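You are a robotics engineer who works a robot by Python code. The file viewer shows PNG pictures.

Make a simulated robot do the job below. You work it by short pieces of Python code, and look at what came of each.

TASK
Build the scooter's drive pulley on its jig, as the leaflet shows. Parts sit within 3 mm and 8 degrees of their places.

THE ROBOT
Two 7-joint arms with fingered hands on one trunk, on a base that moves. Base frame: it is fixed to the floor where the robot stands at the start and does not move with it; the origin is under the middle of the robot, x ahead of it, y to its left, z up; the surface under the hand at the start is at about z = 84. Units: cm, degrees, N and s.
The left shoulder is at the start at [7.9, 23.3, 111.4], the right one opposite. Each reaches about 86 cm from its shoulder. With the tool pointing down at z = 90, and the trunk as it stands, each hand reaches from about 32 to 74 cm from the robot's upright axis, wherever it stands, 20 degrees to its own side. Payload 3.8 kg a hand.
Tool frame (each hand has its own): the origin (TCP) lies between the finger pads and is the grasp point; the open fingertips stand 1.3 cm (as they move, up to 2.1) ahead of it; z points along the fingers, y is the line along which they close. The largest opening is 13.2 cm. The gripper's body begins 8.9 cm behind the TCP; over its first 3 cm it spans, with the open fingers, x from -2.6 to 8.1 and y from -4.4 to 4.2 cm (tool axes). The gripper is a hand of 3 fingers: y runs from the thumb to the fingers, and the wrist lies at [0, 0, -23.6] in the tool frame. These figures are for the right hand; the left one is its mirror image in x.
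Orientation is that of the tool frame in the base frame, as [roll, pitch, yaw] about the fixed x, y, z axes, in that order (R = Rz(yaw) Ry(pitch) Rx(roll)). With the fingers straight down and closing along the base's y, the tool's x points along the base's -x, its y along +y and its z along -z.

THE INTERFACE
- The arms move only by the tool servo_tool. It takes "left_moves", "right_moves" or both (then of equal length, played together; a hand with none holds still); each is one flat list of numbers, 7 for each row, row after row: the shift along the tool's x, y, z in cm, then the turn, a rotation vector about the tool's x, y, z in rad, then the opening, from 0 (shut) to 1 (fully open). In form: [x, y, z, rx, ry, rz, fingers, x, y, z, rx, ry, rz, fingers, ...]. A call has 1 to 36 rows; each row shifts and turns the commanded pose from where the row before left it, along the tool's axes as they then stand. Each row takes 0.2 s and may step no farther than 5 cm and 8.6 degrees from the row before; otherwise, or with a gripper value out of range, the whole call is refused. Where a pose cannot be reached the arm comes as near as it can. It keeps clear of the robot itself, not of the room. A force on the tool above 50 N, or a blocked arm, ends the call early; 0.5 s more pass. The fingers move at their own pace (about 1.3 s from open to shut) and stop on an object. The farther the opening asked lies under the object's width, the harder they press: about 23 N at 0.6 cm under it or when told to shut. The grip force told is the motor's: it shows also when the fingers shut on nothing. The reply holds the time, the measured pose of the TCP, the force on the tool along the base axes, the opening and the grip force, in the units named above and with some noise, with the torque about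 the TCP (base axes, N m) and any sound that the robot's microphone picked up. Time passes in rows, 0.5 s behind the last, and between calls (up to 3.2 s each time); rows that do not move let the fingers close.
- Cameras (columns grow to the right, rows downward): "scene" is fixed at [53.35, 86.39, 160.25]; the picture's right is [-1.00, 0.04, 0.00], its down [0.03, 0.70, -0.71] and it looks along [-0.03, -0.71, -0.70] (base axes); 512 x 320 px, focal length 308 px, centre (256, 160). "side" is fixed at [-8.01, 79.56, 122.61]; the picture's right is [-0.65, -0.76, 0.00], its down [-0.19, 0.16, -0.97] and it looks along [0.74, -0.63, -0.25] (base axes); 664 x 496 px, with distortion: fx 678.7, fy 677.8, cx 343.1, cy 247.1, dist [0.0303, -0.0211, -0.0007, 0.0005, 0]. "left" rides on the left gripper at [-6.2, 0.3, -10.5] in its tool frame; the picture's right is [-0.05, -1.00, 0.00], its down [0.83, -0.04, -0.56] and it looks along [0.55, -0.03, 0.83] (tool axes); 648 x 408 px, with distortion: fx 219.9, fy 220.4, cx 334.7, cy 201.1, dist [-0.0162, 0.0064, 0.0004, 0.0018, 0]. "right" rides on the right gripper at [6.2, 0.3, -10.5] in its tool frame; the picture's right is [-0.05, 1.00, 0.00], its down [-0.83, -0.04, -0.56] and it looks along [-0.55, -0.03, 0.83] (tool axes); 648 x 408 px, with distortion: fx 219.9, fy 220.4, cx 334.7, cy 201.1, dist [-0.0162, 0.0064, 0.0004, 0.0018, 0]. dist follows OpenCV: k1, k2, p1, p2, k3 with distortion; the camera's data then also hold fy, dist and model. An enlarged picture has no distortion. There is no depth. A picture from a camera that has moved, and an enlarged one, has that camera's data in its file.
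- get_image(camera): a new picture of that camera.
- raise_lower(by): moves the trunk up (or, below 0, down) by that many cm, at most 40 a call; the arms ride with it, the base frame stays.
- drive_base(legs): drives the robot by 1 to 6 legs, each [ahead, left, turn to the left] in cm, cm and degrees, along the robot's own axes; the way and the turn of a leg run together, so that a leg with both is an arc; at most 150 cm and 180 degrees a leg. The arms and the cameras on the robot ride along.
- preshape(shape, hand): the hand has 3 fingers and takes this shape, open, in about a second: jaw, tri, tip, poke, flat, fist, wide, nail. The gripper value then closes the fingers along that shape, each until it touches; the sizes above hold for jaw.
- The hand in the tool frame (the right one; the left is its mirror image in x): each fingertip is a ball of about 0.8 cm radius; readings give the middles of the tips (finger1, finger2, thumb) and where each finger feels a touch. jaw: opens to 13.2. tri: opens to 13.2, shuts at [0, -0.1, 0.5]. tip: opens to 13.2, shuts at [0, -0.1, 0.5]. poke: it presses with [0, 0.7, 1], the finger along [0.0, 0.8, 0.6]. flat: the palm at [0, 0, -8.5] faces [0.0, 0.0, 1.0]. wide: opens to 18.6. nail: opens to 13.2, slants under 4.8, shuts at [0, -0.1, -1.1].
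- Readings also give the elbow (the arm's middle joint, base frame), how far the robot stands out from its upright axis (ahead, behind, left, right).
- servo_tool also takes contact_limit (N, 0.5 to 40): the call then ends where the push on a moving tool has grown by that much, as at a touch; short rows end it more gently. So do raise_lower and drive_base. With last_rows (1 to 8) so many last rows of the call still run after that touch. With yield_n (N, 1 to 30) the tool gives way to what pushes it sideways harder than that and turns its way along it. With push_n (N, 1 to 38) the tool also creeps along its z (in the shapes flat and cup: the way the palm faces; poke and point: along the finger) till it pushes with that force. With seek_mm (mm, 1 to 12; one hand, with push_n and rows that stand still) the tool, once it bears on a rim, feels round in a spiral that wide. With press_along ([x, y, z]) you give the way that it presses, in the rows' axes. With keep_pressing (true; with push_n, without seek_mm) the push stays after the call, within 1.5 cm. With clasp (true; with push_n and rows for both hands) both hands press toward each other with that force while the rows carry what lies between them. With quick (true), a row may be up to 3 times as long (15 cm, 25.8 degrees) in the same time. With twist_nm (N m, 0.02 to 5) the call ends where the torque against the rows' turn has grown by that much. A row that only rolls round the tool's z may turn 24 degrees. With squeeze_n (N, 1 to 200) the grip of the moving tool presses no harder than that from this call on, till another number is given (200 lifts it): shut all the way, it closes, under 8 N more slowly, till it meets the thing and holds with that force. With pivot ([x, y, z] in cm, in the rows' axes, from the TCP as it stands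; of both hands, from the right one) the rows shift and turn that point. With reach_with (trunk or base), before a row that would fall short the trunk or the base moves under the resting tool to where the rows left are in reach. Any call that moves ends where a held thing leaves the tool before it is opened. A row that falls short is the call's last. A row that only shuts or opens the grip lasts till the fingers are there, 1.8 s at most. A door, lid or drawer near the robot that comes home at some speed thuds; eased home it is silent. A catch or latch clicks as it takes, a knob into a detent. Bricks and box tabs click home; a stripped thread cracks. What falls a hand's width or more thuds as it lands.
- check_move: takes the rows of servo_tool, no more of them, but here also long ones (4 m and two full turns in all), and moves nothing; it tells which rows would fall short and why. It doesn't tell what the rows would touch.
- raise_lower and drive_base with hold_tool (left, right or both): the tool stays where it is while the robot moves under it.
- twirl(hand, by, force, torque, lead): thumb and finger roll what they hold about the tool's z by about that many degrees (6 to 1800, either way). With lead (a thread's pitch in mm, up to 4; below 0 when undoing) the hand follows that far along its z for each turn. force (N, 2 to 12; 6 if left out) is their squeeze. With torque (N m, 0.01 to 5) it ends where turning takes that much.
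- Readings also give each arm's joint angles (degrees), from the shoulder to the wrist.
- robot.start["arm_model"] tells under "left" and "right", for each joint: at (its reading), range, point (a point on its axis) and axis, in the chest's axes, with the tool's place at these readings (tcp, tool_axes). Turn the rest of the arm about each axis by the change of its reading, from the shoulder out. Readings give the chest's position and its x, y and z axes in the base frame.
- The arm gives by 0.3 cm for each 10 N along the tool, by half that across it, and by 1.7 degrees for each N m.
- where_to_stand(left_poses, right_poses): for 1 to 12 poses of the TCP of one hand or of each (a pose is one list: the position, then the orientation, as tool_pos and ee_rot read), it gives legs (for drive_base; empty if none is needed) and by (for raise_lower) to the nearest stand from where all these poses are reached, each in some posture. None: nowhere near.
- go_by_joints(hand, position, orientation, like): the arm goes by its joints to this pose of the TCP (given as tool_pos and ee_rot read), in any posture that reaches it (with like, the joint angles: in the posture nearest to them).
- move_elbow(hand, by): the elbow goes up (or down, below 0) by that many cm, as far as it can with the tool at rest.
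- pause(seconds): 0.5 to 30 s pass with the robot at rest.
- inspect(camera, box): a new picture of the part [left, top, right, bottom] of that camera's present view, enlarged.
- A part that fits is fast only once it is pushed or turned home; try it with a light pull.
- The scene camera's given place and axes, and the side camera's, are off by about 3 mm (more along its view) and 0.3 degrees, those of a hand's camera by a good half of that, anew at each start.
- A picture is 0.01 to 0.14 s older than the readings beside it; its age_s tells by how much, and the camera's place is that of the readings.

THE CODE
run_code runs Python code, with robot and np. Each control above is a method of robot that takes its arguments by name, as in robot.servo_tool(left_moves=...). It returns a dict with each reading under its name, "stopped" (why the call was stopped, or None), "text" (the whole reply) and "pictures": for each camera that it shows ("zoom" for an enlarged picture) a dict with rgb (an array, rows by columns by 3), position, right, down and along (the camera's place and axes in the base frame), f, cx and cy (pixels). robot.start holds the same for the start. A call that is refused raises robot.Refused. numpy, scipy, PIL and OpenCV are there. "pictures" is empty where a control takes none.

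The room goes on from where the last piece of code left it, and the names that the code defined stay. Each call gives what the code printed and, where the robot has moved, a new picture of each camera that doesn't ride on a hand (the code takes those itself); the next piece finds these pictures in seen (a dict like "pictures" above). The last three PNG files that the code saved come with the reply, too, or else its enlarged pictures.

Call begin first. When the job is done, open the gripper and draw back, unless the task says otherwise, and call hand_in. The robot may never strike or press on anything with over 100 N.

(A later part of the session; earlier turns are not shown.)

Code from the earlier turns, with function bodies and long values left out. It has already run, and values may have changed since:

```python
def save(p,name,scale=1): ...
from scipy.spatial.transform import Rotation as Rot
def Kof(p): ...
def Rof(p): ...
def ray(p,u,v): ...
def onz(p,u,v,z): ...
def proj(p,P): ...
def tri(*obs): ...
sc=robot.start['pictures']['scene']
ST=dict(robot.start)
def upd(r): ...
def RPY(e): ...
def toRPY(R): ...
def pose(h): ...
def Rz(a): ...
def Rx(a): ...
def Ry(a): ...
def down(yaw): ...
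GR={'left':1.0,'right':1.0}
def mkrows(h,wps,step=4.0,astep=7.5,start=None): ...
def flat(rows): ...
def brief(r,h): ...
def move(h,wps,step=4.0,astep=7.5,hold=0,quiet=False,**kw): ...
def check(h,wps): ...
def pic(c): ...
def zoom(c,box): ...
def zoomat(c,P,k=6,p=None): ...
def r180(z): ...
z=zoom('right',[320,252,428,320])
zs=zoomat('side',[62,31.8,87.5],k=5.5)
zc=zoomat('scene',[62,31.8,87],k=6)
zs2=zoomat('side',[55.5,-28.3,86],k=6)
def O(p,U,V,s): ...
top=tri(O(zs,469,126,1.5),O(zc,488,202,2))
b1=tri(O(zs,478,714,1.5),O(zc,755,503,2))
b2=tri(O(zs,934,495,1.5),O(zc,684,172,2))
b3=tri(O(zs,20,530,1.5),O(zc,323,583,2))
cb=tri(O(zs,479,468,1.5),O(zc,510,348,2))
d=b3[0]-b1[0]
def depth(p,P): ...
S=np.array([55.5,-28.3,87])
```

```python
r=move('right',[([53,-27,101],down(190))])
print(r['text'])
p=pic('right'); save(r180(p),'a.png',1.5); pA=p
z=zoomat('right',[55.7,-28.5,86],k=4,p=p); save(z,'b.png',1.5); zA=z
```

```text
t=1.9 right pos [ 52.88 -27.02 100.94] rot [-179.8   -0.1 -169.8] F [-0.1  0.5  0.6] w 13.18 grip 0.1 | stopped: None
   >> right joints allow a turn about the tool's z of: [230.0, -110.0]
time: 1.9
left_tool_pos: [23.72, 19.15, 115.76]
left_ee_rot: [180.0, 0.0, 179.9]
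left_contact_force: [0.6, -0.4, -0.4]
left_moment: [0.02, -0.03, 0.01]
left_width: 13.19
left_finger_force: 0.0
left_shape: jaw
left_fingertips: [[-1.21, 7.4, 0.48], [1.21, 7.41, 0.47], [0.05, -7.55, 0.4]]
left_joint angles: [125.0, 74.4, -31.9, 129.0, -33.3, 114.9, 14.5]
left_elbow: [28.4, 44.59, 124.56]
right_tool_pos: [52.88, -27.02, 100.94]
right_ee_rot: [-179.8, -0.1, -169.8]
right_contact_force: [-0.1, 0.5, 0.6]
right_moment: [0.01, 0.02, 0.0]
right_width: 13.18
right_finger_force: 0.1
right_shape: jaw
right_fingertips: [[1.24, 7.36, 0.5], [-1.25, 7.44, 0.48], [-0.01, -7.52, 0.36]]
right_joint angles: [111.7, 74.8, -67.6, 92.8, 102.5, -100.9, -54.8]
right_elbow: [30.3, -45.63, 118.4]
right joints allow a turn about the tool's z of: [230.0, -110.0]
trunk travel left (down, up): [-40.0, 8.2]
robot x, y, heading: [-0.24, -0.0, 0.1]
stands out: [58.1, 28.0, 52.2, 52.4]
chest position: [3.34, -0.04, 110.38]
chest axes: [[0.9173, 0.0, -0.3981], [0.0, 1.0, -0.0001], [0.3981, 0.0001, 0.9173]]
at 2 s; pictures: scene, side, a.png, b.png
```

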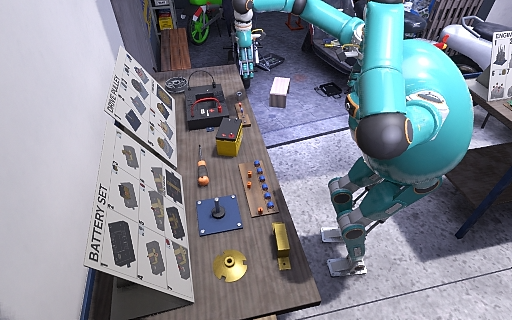

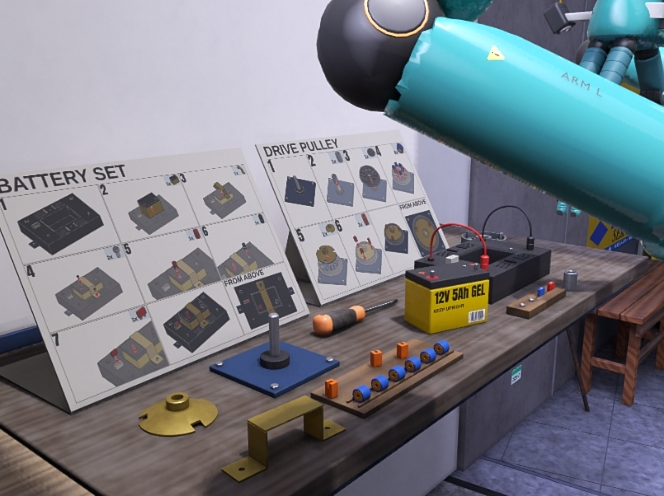

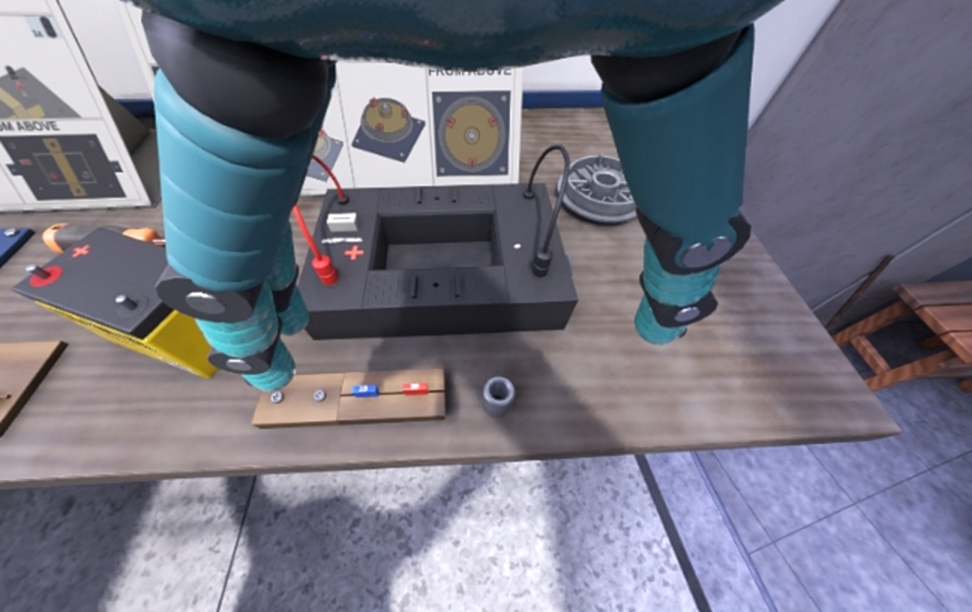

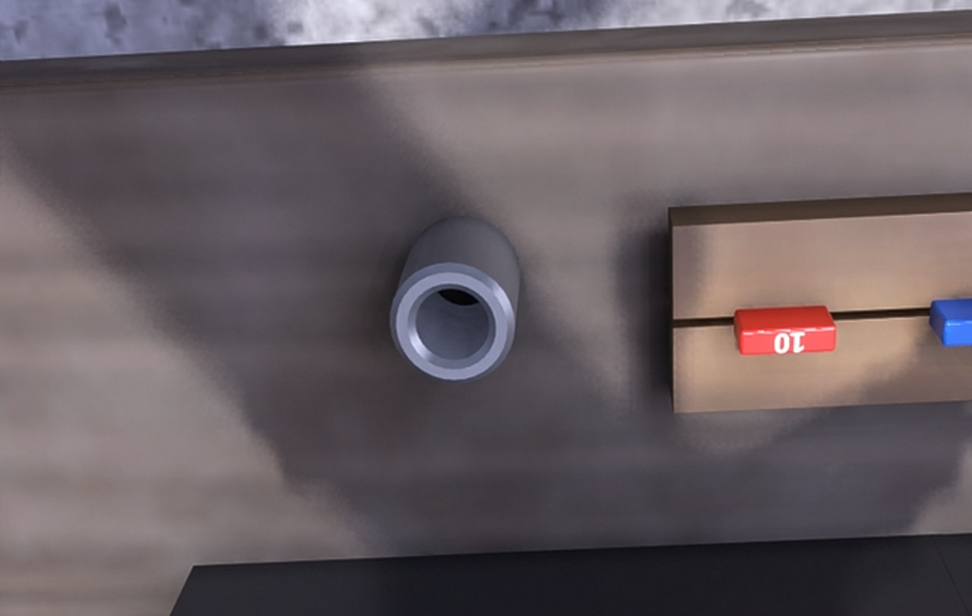

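```python
print(tri(O(zA,452,323,1.5),O(zs2,501,306,1.5)))
ims=[]
for shape in ['jaw','tri','tip','nail']:
    r=upd(robot.preshape(shape=shape,hand='right')); GR['right']=1
    for g in [0.35,0.19,0.11]:
        r=upd(robot.servo_tool(right_moves=[0,0,0,0,0,0,g])); GR['right']=g
        print(shape,g,r['right_width'],r['right_fingertips'])
        if g==0.19: ims.append(r180(pic('right')))
save(np.vstack([np.hstack(ims[:2]),np.hstack(ims[2:])]),'a.png')
```

```text
(array([ 55.81, -29.03,  87.1 ]), [0.18, 0.18])
jaw 0.35 4.53 [[1.21, 2.89, 0.52], [-1.22, 2.88, 0.46], [-0.01, -3.28, 0.41]]
jaw 0.19 2.4 [[1.15, 1.94, 0.45], [-1.2, 1.9, 0.46], [0.04, -1.85, 0.3]]
jaw 0.11 1.58 [[1.11, 1.47, 0.46], [-1.19, 1.48, 0.5], [0.01, -1.49, 0.23]]
tri 0.35 4.58 [[1.22, 3.01, 0.5], [-1.17, 3.02, 0.45], [0.03, -3.33, 0.3]]
tri 0.19 2.49 [[1.25, 2.07, 0.47], [-1.2, 2.14, 0.49], [-0.01, -2.13, 0.4]]
tri 0.11 1.3 [[1.25, 1.03, 0.24], [-1.27, 1.01, 0.31], [0.0, -0.72, 0.04]]
tip 0.35 4.38 [[1.23, 2.98, 0.49], [-1.24, 2.9, 0.54], [-0.02, -3.1, 0.35]]
tip 0.19 2.47 [[1.25, 1.94, 0.5], [-1.24, 1.89, 0.48], [-0.05, -1.86, 0.23]]
tip 0.11 1.45 [[1.2, 1.5, 0.42], [-1.25, 1.54, 0.54], [-0.01, -1.58, 0.38]]
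nail 0.35 4.71 [[1.2, 3.0, -1.11], [-1.27, 3.03, -1.09], [0.0, -3.28, -1.11]]
nail 0.19 2.44 [[1.17, 2.02, -1.09], [-1.2, 2.04, -1.12], [0.05, -2.06, -1.26]]
nail 0.11 1.36 [[1.24, 1.57, -1.1], [-1.2, 1.47, -1.09], [-0.03, -1.65, -1.26]]
at 24 s; pictures: scene, side, a.png
```

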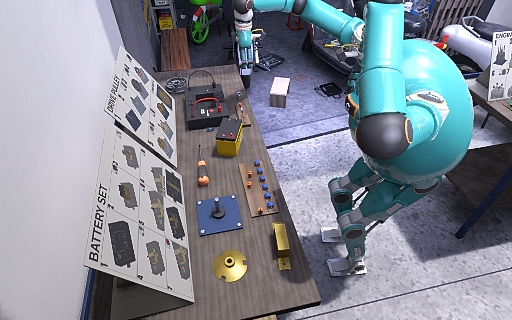

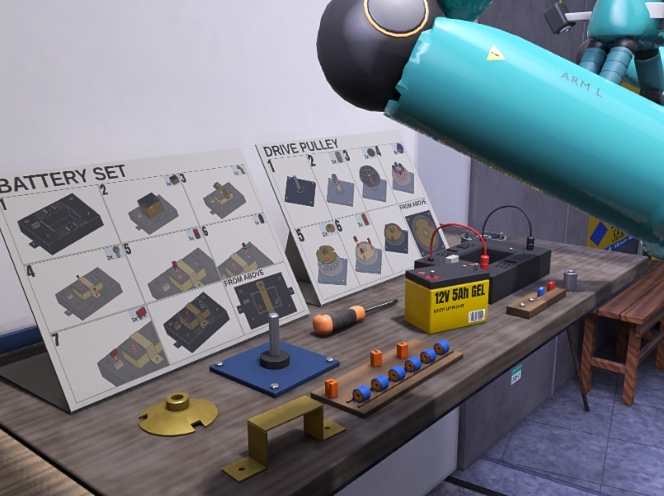

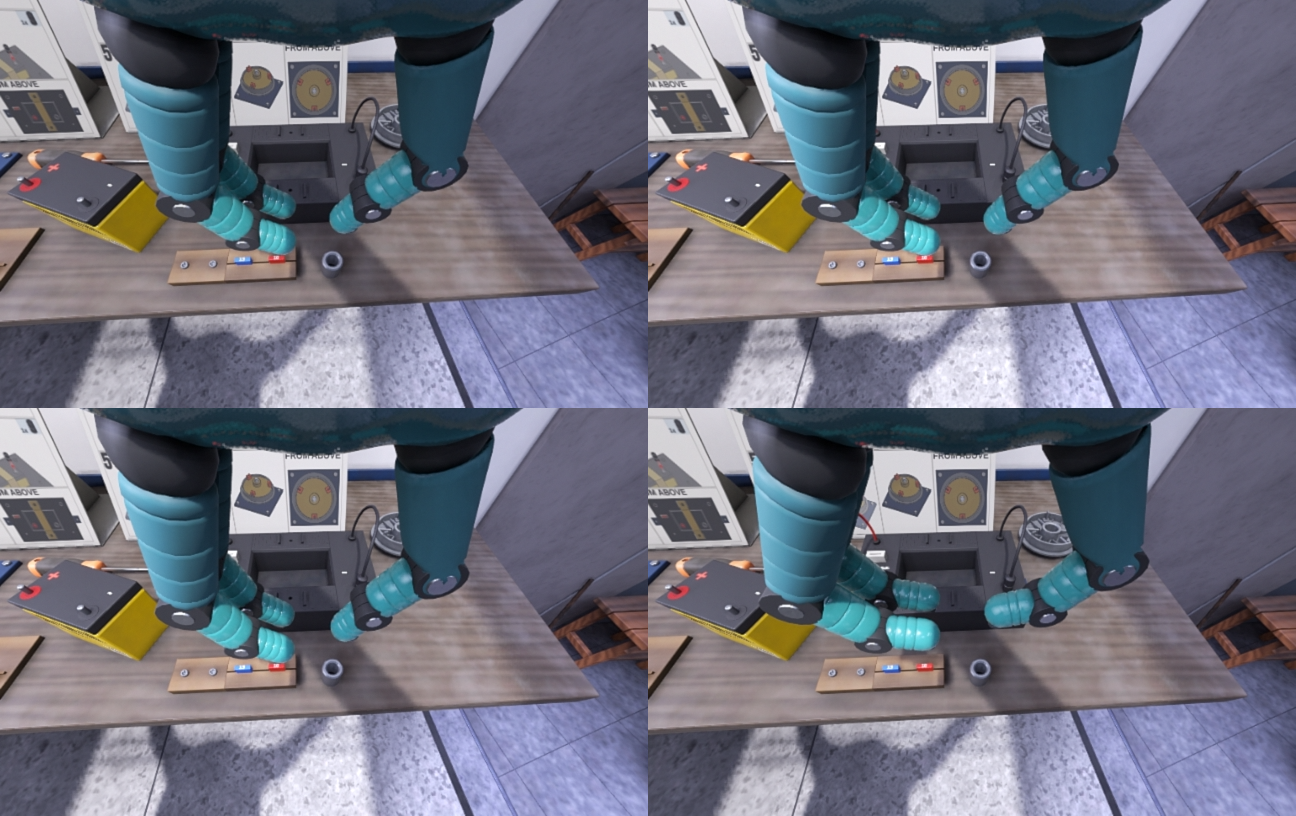

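```python
r=upd(robot.preshape(shape='jaw',hand='right')); GR['right']=1
r=move('right',[([55.8,-28.9,98],down(215),0.3),([55.8,-28.9,92],down(230),0.3)],hold=2)
print(r['right_fingertips'],r['right_joint angles'])
p=pic('right'); save(r180(p),'a.png',1.5)
zB=zoomat('right',[55.7,-28.9,87],k=4,p=p); save(zB,'b.png',1.5)
z=zoomat('side',[55.8,-28.9,91],k=5); save(z,'c.png',1.5)
```

```text
t=26.7 right pos [ 55.84 -28.84  92.14] rot [ 179.8    0.2 -130.3] F [ 0.  -0.7  0. ] w 3.71 grip 0.1 | stopped: None
   >> right joints allow a turn about the tool's z of: [270.0, -70.0]
[[1.18, 2.35, 0.43], [-1.24, 2.34, 0.39], [0.02, -2.51, 0.25]] [101.7, 72.3, -68.8, 88.6, 96.0, -91.9, -99.8]
at 27 s; pictures: scene, side, a.png, b.png, c.png
```

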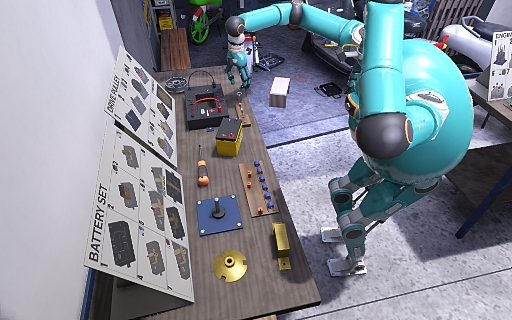

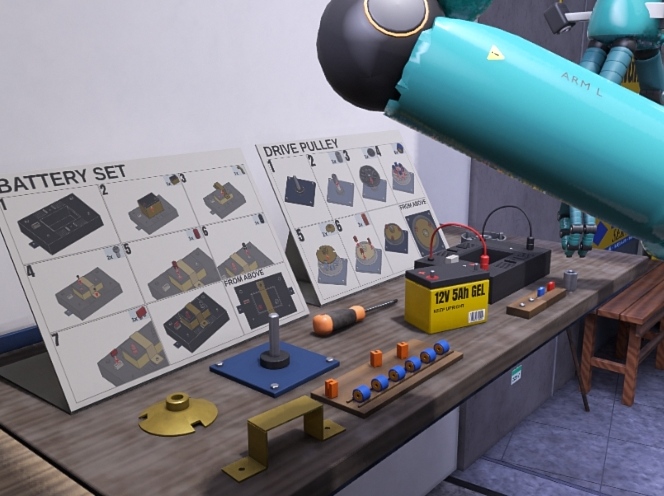

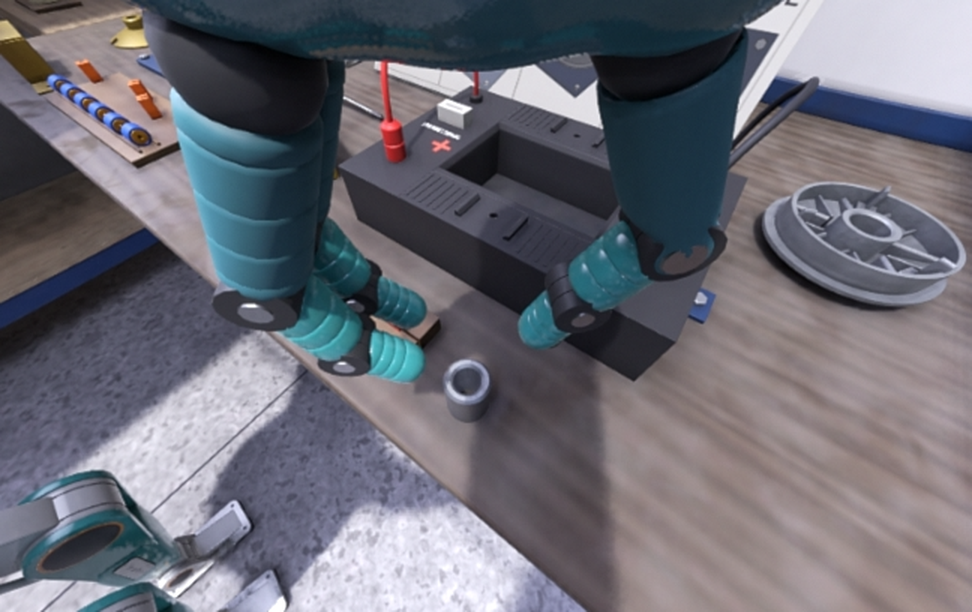

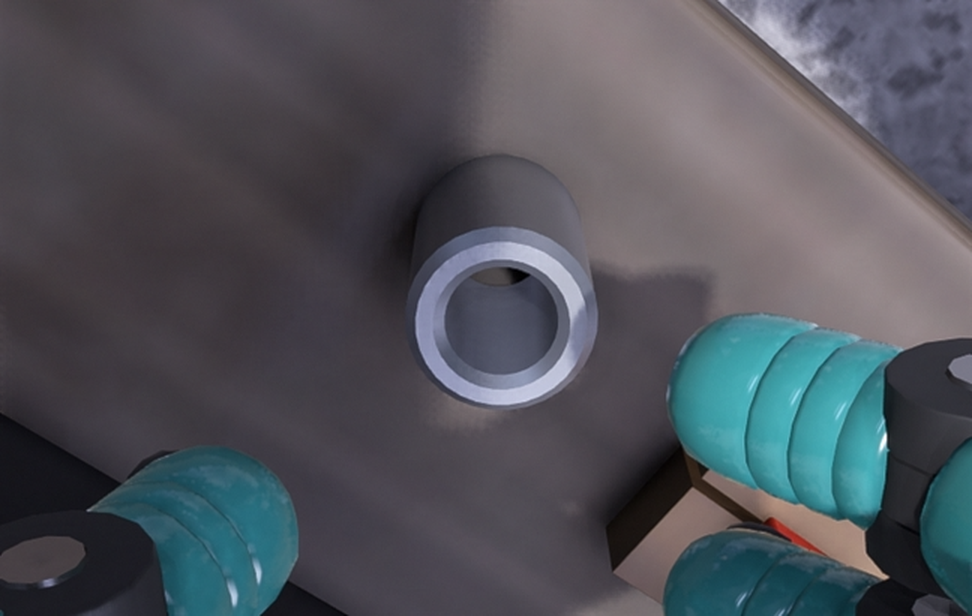

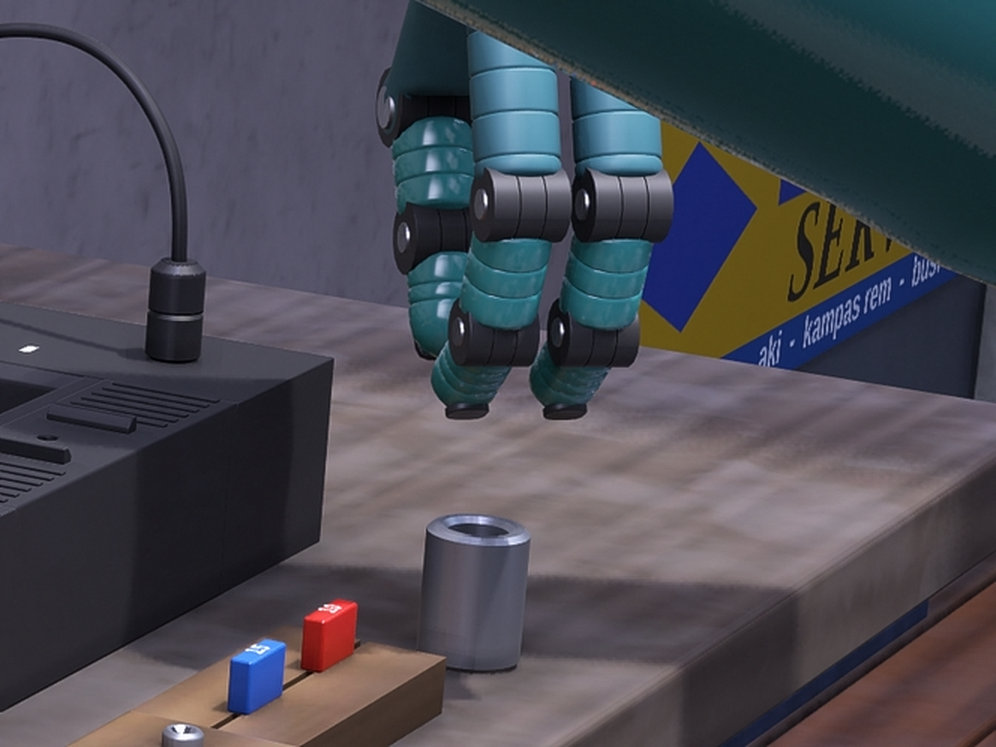

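```python
print(tri(O(zA,452,323,1.5),O(zB,502,321,1.5)))
print(tri(O(zA,452,323,1.5),O(zB,502,321,1.5),O(zs2,501,306,1.5)))
for zz in (87.0,87.2,87.4): print(onz(zB,502/1.5,321/1.5,zz),onz(zA,452/1.5,323/1.5,zz))
a=onz(zB,407/1.5,318/1.5,87.0);b=onz(zB,597/1.5,318/1.5,87.0);print('OD',np.linalg.norm(a-b))
a=onz(zB,445/1.5,318/1.5,87.0);b=onz(zB,558/1.5,318/1.5,87.0);print('ID',np.linalg.norm(a-b))
a=onz(zB,433/1.5,318/1.5,87.2);b=onz(zB,571/1.5,318/1.5,87.2);print('ID ch',np.linalg.norm(a-b))
p_,R_=pose('right')
print('cam in tool',R_.T@(zB['position']-p_), R_.T@Rof(zB))
```

```text
(array([ 55.3 , -29.03,  88.17]), [0.06, 0.06])
(array([ 55.69, -28.86,  87.21]), [0.25, 0.16, 0.19])
[ 55.68 -28.66  87.  ] [ 55.67 -29.1   87.  ]
[ 55.62 -28.72  87.2 ] [ 55.6 -29.1  87.2]
[ 55.57 -28.78  87.4 ] [ 55.53 -29.09  87.4 ]
OD 2.364781291596373
ID 1.4064177276400658
ID ch 1.6954441717344788
cam in tool [  6.18   0.42 -10.4 ] [[-0.05 -0.83 -0.56]
 [ 1.   -0.04 -0.03]
 [-0.   -0.56  0.83]]
at 27 s; pictures: none, as the robot has not moved
```

```python
r=move('right',[([55.8,-28.9,86.7],down(230),0.3)],step=1.5,hold=2,contact_limit=4)
print(r['right_fingertips'])
p=pic('right')
zB=zoomat('right',[55.7,-28.9,87],k=3,p=p); save(zB,'b.png',1.5)
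z=zoomat('side',[55.8,-28.9,87],k=6); save(z,'c.png',1.5)
```

```text
t=29.4 right pos [ 55.81 -28.88  86.59] rot [ 179.8    0.2 -129.8] F [-0.6 -0.7  0.5] w 4.01 grip 0.1 | stopped: None
   >> right joints allow a turn about the tool's z of: [270.0, -70.0]
[[1.25, 2.67, 0.45], [-1.22, 2.73, 0.49], [-0.02, -2.87, 0.41]]
at 29 s; pictures: scene, side, b.png, c.png
```

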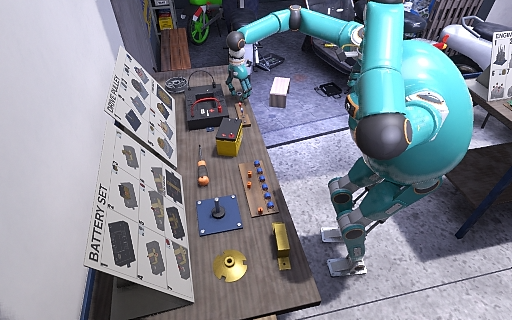

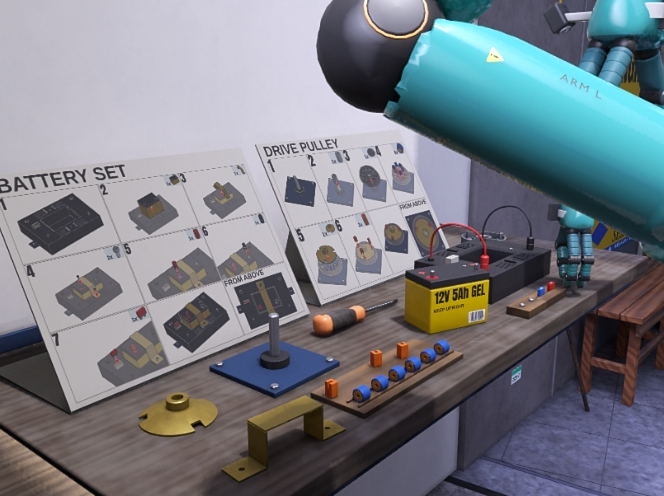

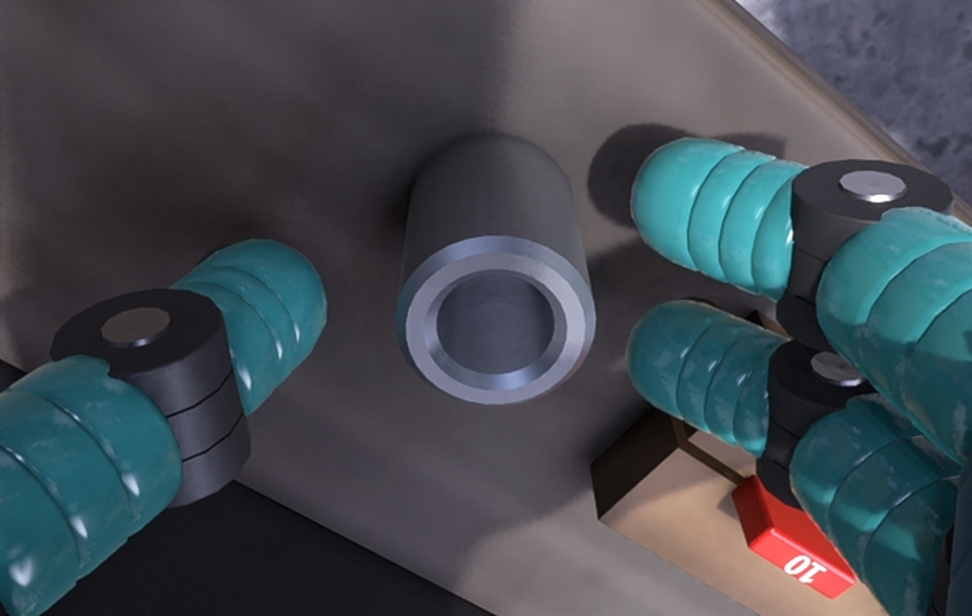

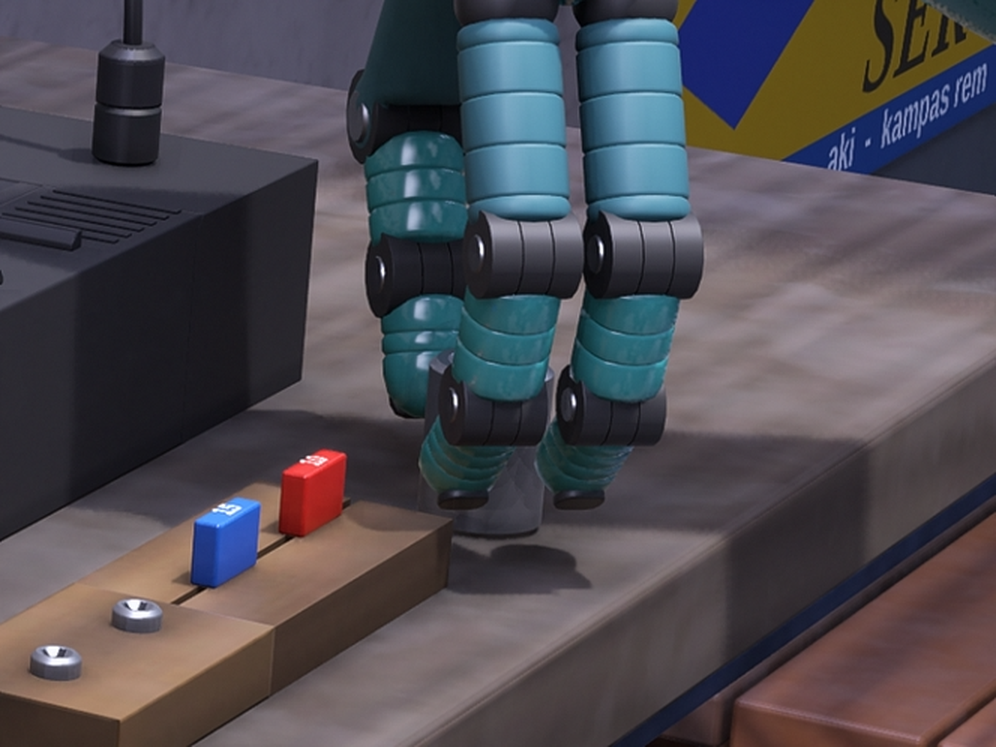

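```python
p_,R_=pose('right')
print(proj(zB,[p_+R_@np.array(t) for t in ST['right_fingertips']])*1.5)
print(onz(zB,497/1.5,324/1.5,87.2))
def grip(h,g,n=1,**kw):
    r=upd(getattr(robot,'servo_tool')(**{h+'_moves':[0,0,0,0,0,0,g]*n},**kw)); GR[h]=g; brief(r,h); 
    print({k:v for k,v in r.items() if k.startswith(h) and ('tips' in k or 'touch' in k or 'feel' in k)}); return r
r=grip('right',0,n=3,squeeze_n=7)
print(r['text'])
p=pic('right')
zB=zoomat('right',[55.7,-28.9,87],k=3,p=p); save(zB,'b.png',1.5)
z=zoomat('side',[55.8,-28.9,87],k=6); save(z,'c.png',1.5)
```

```text
[[698.01 179.86]
 [689.01 350.02]
 [257.04 294.33]]
[ 55.66 -28.76  87.2 ]
t=31.4 right pos [ 55.82 -28.91  86.63] rot [ 179.8    0.2 -129.9] F [ 1.3 -0.6  1. ] w 1.54 grip 5.0 | stopped: None
   >> right joints allow a turn about the tool's z of: [270.0, -70.0]
{'right_fingertips': [[1.18, 1.68, 0.49], [-1.2, 1.37, 0.46], [-0.04, -1.83, 0.4]], 'right_touch': [[0.78, 0.98, 0.5], [-0.57, 0.89, 0.51], [0.0, -1.08, 0.4]]}
time: 31.4
left_tool_pos: [23.72, 19.14, 115.76]
left_ee_rot: [180.0, 0.0, 179.9]
left_contact_force: [-0.8, 0.9, 0.6]
left_mean force: [0.03, -0.02, -0.06]
left_moment: [0.0, 0.01, -0.01]
left_width: 13.19
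left_finger_force: 0.0
left_shape: jaw
left_fingertips: [[-1.21, 7.4, 0.48], [1.21, 7.41, 0.47], [0.05, -7.55, 0.4]]
left_joint angles: [125.5, 74.3, -31.8, 128.7, -33.1, 115.1, 14.7]
left_elbow: [28.64, 44.17, 124.39]
right_tool_pos: [55.82, -28.91, 86.63]
right_ee_rot: [179.8, 0.2, -129.9]
right_contact_force: [1.3, -0.6, 1.0]
right_mean force: [-0.23, -0.06, 0.11]
right_moment: [0.01, 0.02, -0.02]
right_width: 1.54
right_finger_force: 5.0
right_shape: jaw
right_fingertips: [[1.18, 1.68, 0.49], [-1.2, 1.37, 0.46], [-0.04, -1.83, 0.4]]
right_touch: [[0.78, 0.98, 0.5], [-0.57, 0.89, 0.51], [0.0, -1.08, 0.4]]
right_joint angles: [98.1, 71.5, -72.1, 89.3, 93.8, -85.4, -100.0]
right_elbow: [31.45, -45.91, 112.51]
right joints allow a turn about the tool's z of: [270.0, -70.0]
trunk travel left (down, up): [-40.0, 8.2]
robot x, y, heading: [-0.24, -0.0, 0.1]
stands out: [61.3, 28.0, 52.1, 53.0]
chest position: [3.23, -0.09, 110.26]
chest axes: [[0.9161, 0.0, -0.4011], [0.0, 1.0, 0.0], [0.4011, 0.0, 0.9161]]
at 31 s; pictures: scene, side, b.png, c.png
```

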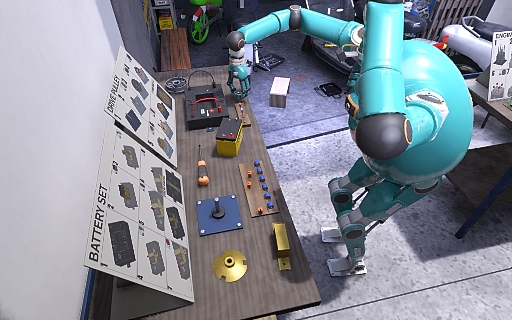

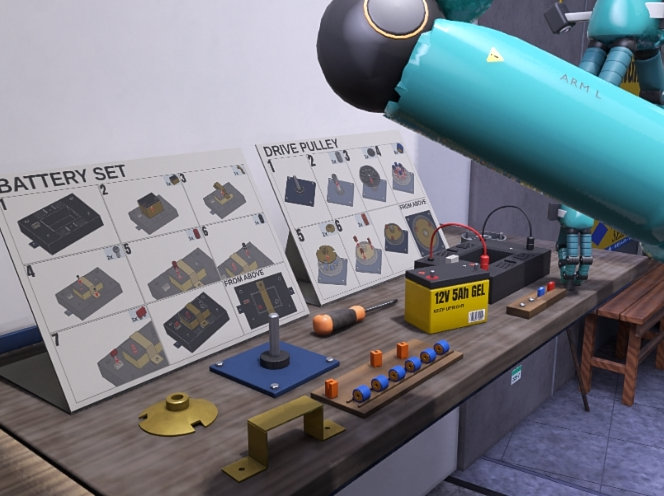

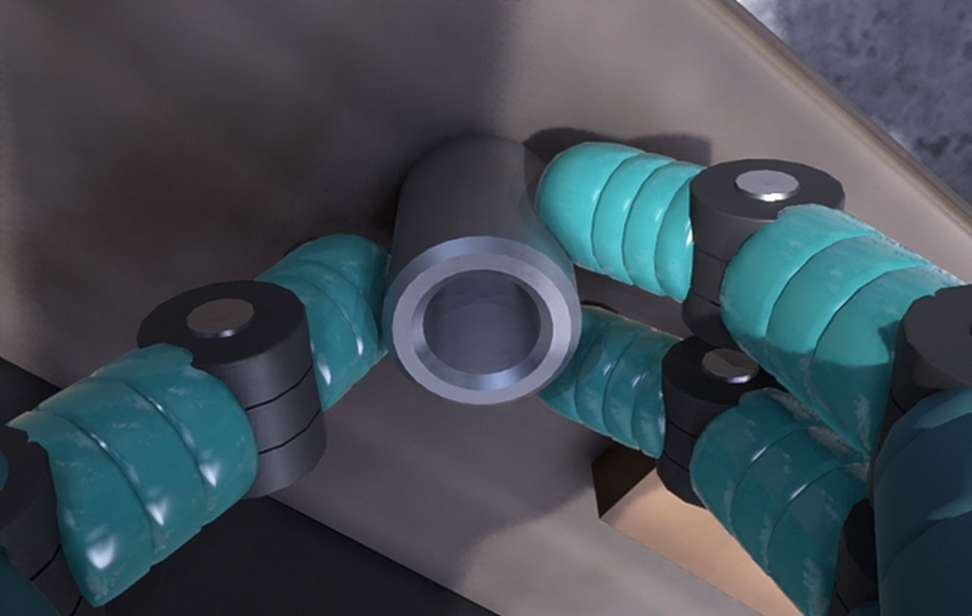

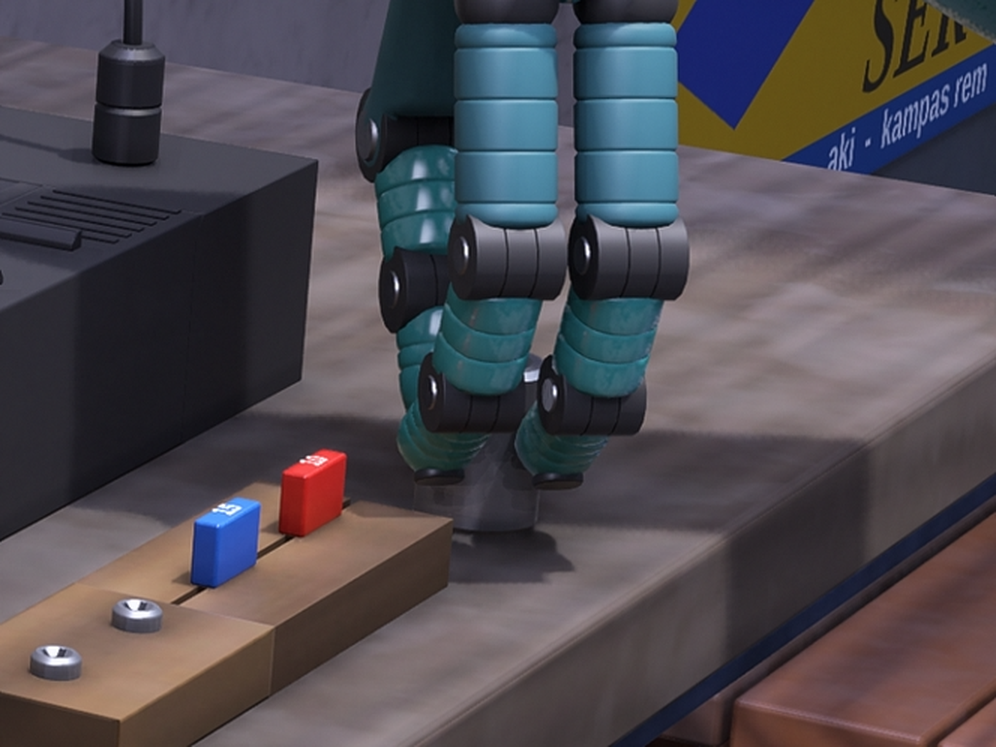

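```python
def totool(p,h='right'):
    """picture p with the camera expressed in the (nominal) tool frame"""
    q=dict(p); s=1 if h=='right' else -1
    q['position']=CAM[h][0]; R=CAM[h][1]; q['right'],q['down'],q['along']=R[:,0],R[:,1],R[:,2]; return q
p0=robot.start
# camera in tool frame, from start readings
CAM={}
r=grip('right',0,n=2,squeeze_n=12)
r=move('right',[([55.8,-28.9,90],down(230),0)],step=1.0)
r=move('right',[([53,-26,102],down(200),0)],step=3,hold=3)
print(r['right_fingertips'],r['right_touch'],r['right_mean force'])
for h in('right','left'):
    L=[];M=[]
    for i in range(3):
        r=upd(robot.pause(seconds=0.5)); p=pic(h); p_,R_=pose(h); L.append(R_.T@(p['position']-p_)); M.append(R_.T@Rof(p))
    print(np.array(L)); U,S_,Vt=np.linalg.svd(np.mean(M,0)); CAM[h]=(np.mean(L,0),U@Vt); print(np.round(CAM[h][1],4).tolist())
p=pic('right'); p_,R_=pose('right')
zB=zoomat('right',p_,k=3,p=p); save(zB,'b.png',1.5)
print('feet',onz(sc,322,237,0),onz(sc,328,270,0))
```

```text
t=32.0 right pos [ 55.8  -28.89  86.61] rot [ 179.8    0.2 -129.9] F [-0.8 -1.  -0.3] w 1.62 grip 10.5 | stopped: None
   >> right joints allow a turn about the tool's z of: [270.0, -70.0]
{'right_fingertips': [[1.26, 1.5, 0.52], [-1.09, 1.24, 0.41], [-0.03, -1.64, 0.3]], 'right_touch': [[0.88, 1.15, 0.49], [-0.54, 0.94, 0.37], [0.05, -1.15, 0.46]]}
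t=33.2 right pos [ 55.75 -29.05  90.17] rot [-179.9   -0.2 -130. ] F [-0.1  0.9 -1.6] w 1.49 grip 11.7 | stopped: None
   >> right joints allow a turn about the tool's z of: [270.0, -70.0]
t=34.9 right pos [ 53.02 -25.78 102.01] rot [-179.7    0.2 -160. ] F [-0.3 -1.  -0.8] w 1.49 grip 12.7 | stopped: None
   >> right joints allow a turn about the tool's z of: [240.0, -110.0]
[[1.26, 1.5, 0.52], [-1.18, 1.25, 0.5], [-0.02, -1.67, 0.41]] [[0.91, 0.99, 0.43], [-0.68, 0.9, 0.56], [0.03, -1.12, 0.45]] [-0.14, -0.14, -0.38]
[[  6.21   0.27 -10.46]
 [  6.21   0.27 -10.47]
 [  6.21   0.27 -10.47]]
[[-0.0531, -0.8295, -0.5559], [0.9986, -0.0441, -0.0297], [0.0001, -0.5567, 0.8307]]
[[ -6.17   0.42 -10.36]
 [ -6.16   0.42 -10.36]
 [ -6.17   0.42 -10.36]]
[[-0.0542, 0.8316, 0.5528], [-0.9985, -0.0449, -0.0304], [-0.0004, -0.5536, 0.8328]]
feet [10.02 -9.89  0.  ] [10.78 10.55  0.  ]
at 38 s; pictures: scene, side, b.png
```

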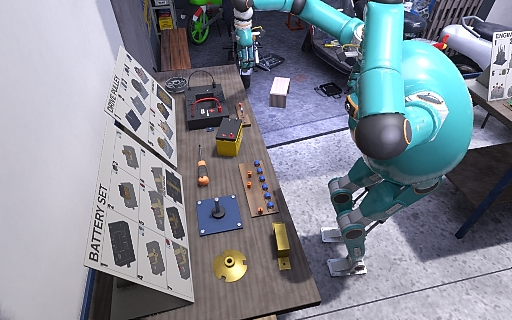

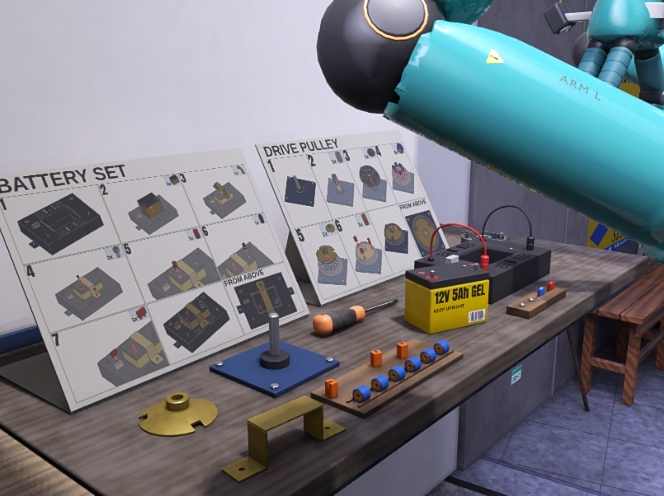

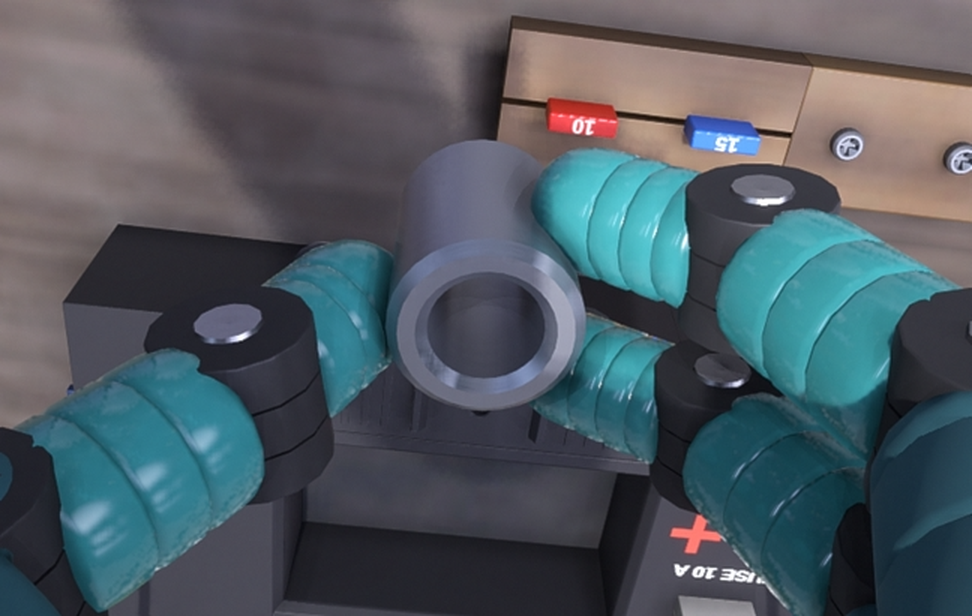

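```python
r=move('right',[([43,-14,106],down(180),0)],step=3)
r=upd(robot.drive_base(legs=[[11,17,10]])); brief(r,'right'); print(r['robot x, y, heading'],r['stands out'])
print(r['right_fingertips'],r['right_touch'])
check('right',[([62.1,32,103],down(190)),([62.1,32,88],down(190))])
```

```text
t=39.6 right pos [ 42.98 -14.16 106.1 ] rot [180.    0.  179.8] F [-0.4  0.  -0.7] w 1.49 grip 11.7 | stopped: None
   >> right joints allow a turn about the tool's z of: [200.0, -160.0]
t=42.0 right pos [ 53.98  11.24 106.08] rot [ 180.     0.  -170.2] F [ 0.1 -0.5 -0.6] w 1.53 grip 11.7 | stopped: None
[9.36, 17.89, 10.1] [47.4, 28.0, 52.2, 47.7]
[[1.26, 1.5, 0.52], [-1.18, 1.25, 0.5], [-0.02, -1.67, 0.41]] [[0.93, 0.97, 0.47], [-0.68, 0.93, 0.55], [0.03, -1.09, 0.42]]
every row is in reach
right fingertips at the last pose, as now bent (base frame): [[60.6, 33.3, 87.5], [63.0, 33.4, 87.5], [62.3, 30.3, 87.6]]
at 42 s; pictures: scene, side
```

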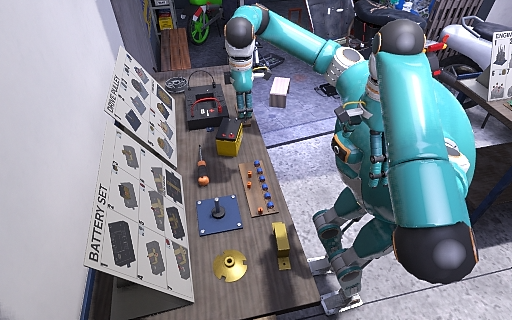

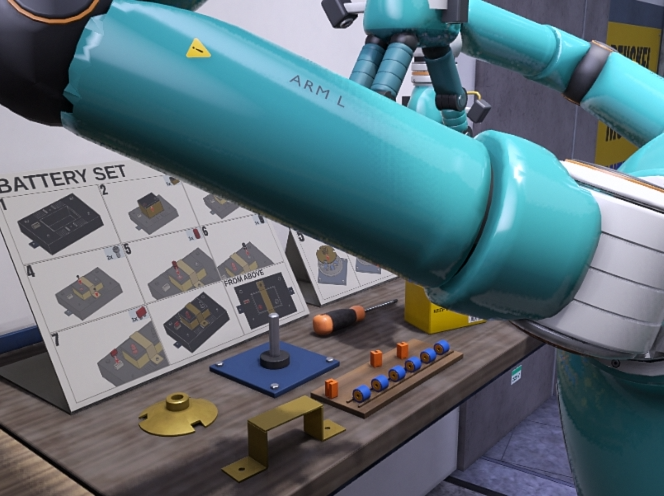

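```python
off=np.array([0.17,0.08,0])
R=down(190); T=np.array([62.1,32.0,95.5])-R@off
r=move('right',[([T[0],T[1],103],R,0)],step=3)
r=move('right',[(T,R,0)],step=2,hold=3)
p=pic('right'); 
zB=zoomat('right',[62.1,32,92],k=3,p=p); save(zB,'a.png',1.5)
z1=zoomat('side',[62.1,32,92],k=6); save(z1,'b.png',1.5)
z2=zoomat('scene',[62.1,32,92],k=6); save(z2,'c.png',2)
```

```text
t=44.1 right pos [ 62.3   31.84 102.87] rot [-179.9   -0.1 -170.2] F [-0.5 -0.3 -0.8] w 1.53 grip 12.3 | stopped: None
   >> right joints allow a turn about the tool's z of: [200.0, -140.0]
t=45.5 right pos [62.34 32.12 95.43] rot [ 179.8    0.1 -169.9] F [-0.7 -0.6 -1.2] w 1.53 grip 12.1 | stopped: None
   >> right joints allow a turn about the tool's z of: [200.0, -140.0]
at 46 s; pictures: scene, side, a.png, b.png, c.png
```

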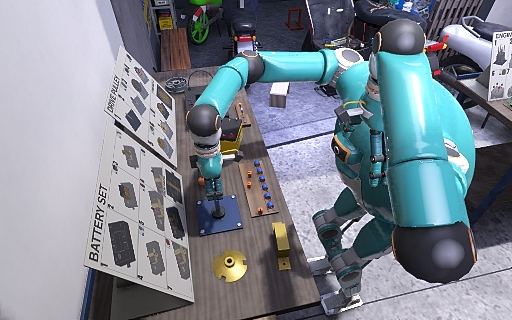

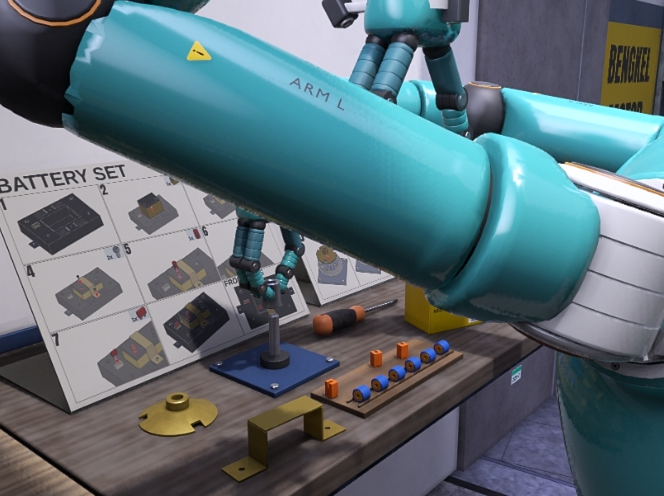

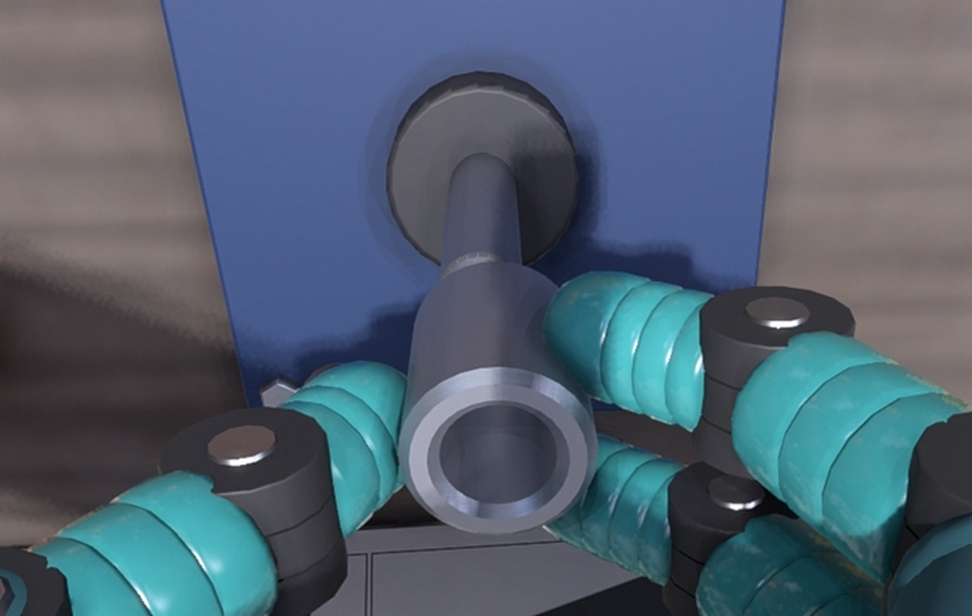

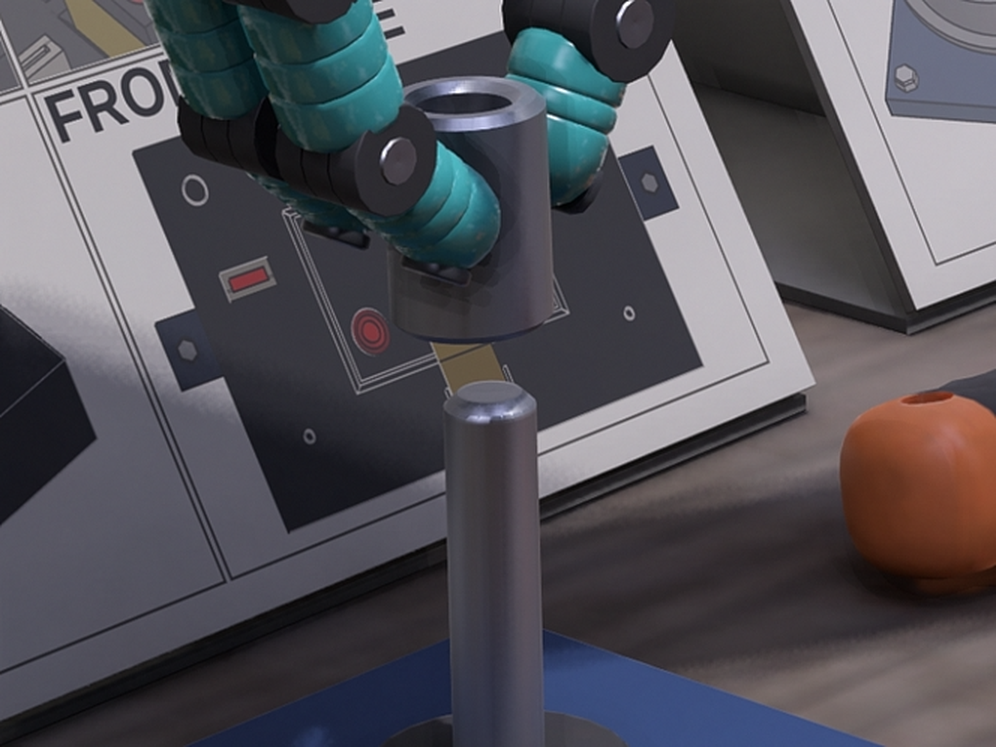

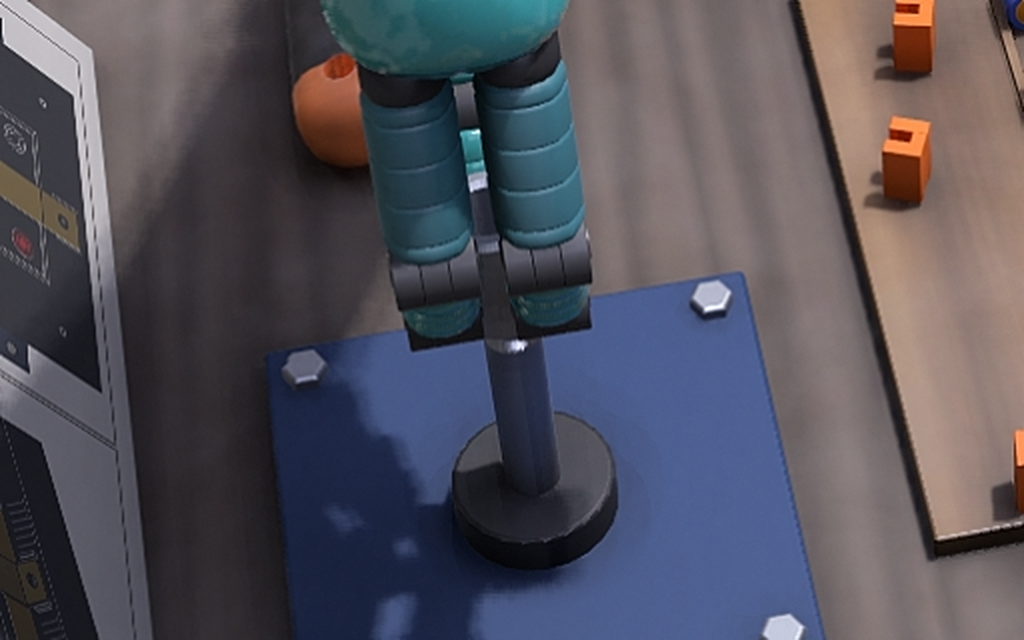

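```python
def fine(h,P,R,tol=0.04,atol=0.3,n=4,g=None,quiet=False):
    for i in range(n):
        p_,R_=pose(h); e=np.linalg.norm(np.array(P)-p_); a=np.degrees(Rot.from_matrix(R_.T@R).magnitude())
        if e<tol and a<atol: break
        r=move(h,[(P,R,g)],step=1.0,astep=4,hold=2,quiet=True)
        if r['stopped']: brief(r,h); break
    if not quiet: print('fine',i,np.array(ST[h+'_tool_pos']),np.array(ST[h+'_ee_rot']),'err',np.array(ST[h+'_tool_pos'])-P,'F',ST.get(h+'_mean force'))
T=np.array([62.19,31.92,94.9])
fine('right',T,R)
p=pic('right'); 
zB=zoomat('right',[62.1,32,92],k=4,p=p); save(zB,'a.png',1.5)
z1=zoomat('side',[62.1,32,92],k=6); save(z1,'b.png',1.5)
```

```text
fine 3 [62.09 31.92 94.81] [ 179.7    0.2 -169.8] err [-0.1   0.   -0.09] F [0.31, 0.11, -0.8]
at 48 s; pictures: scene, side, a.png, b.png
```

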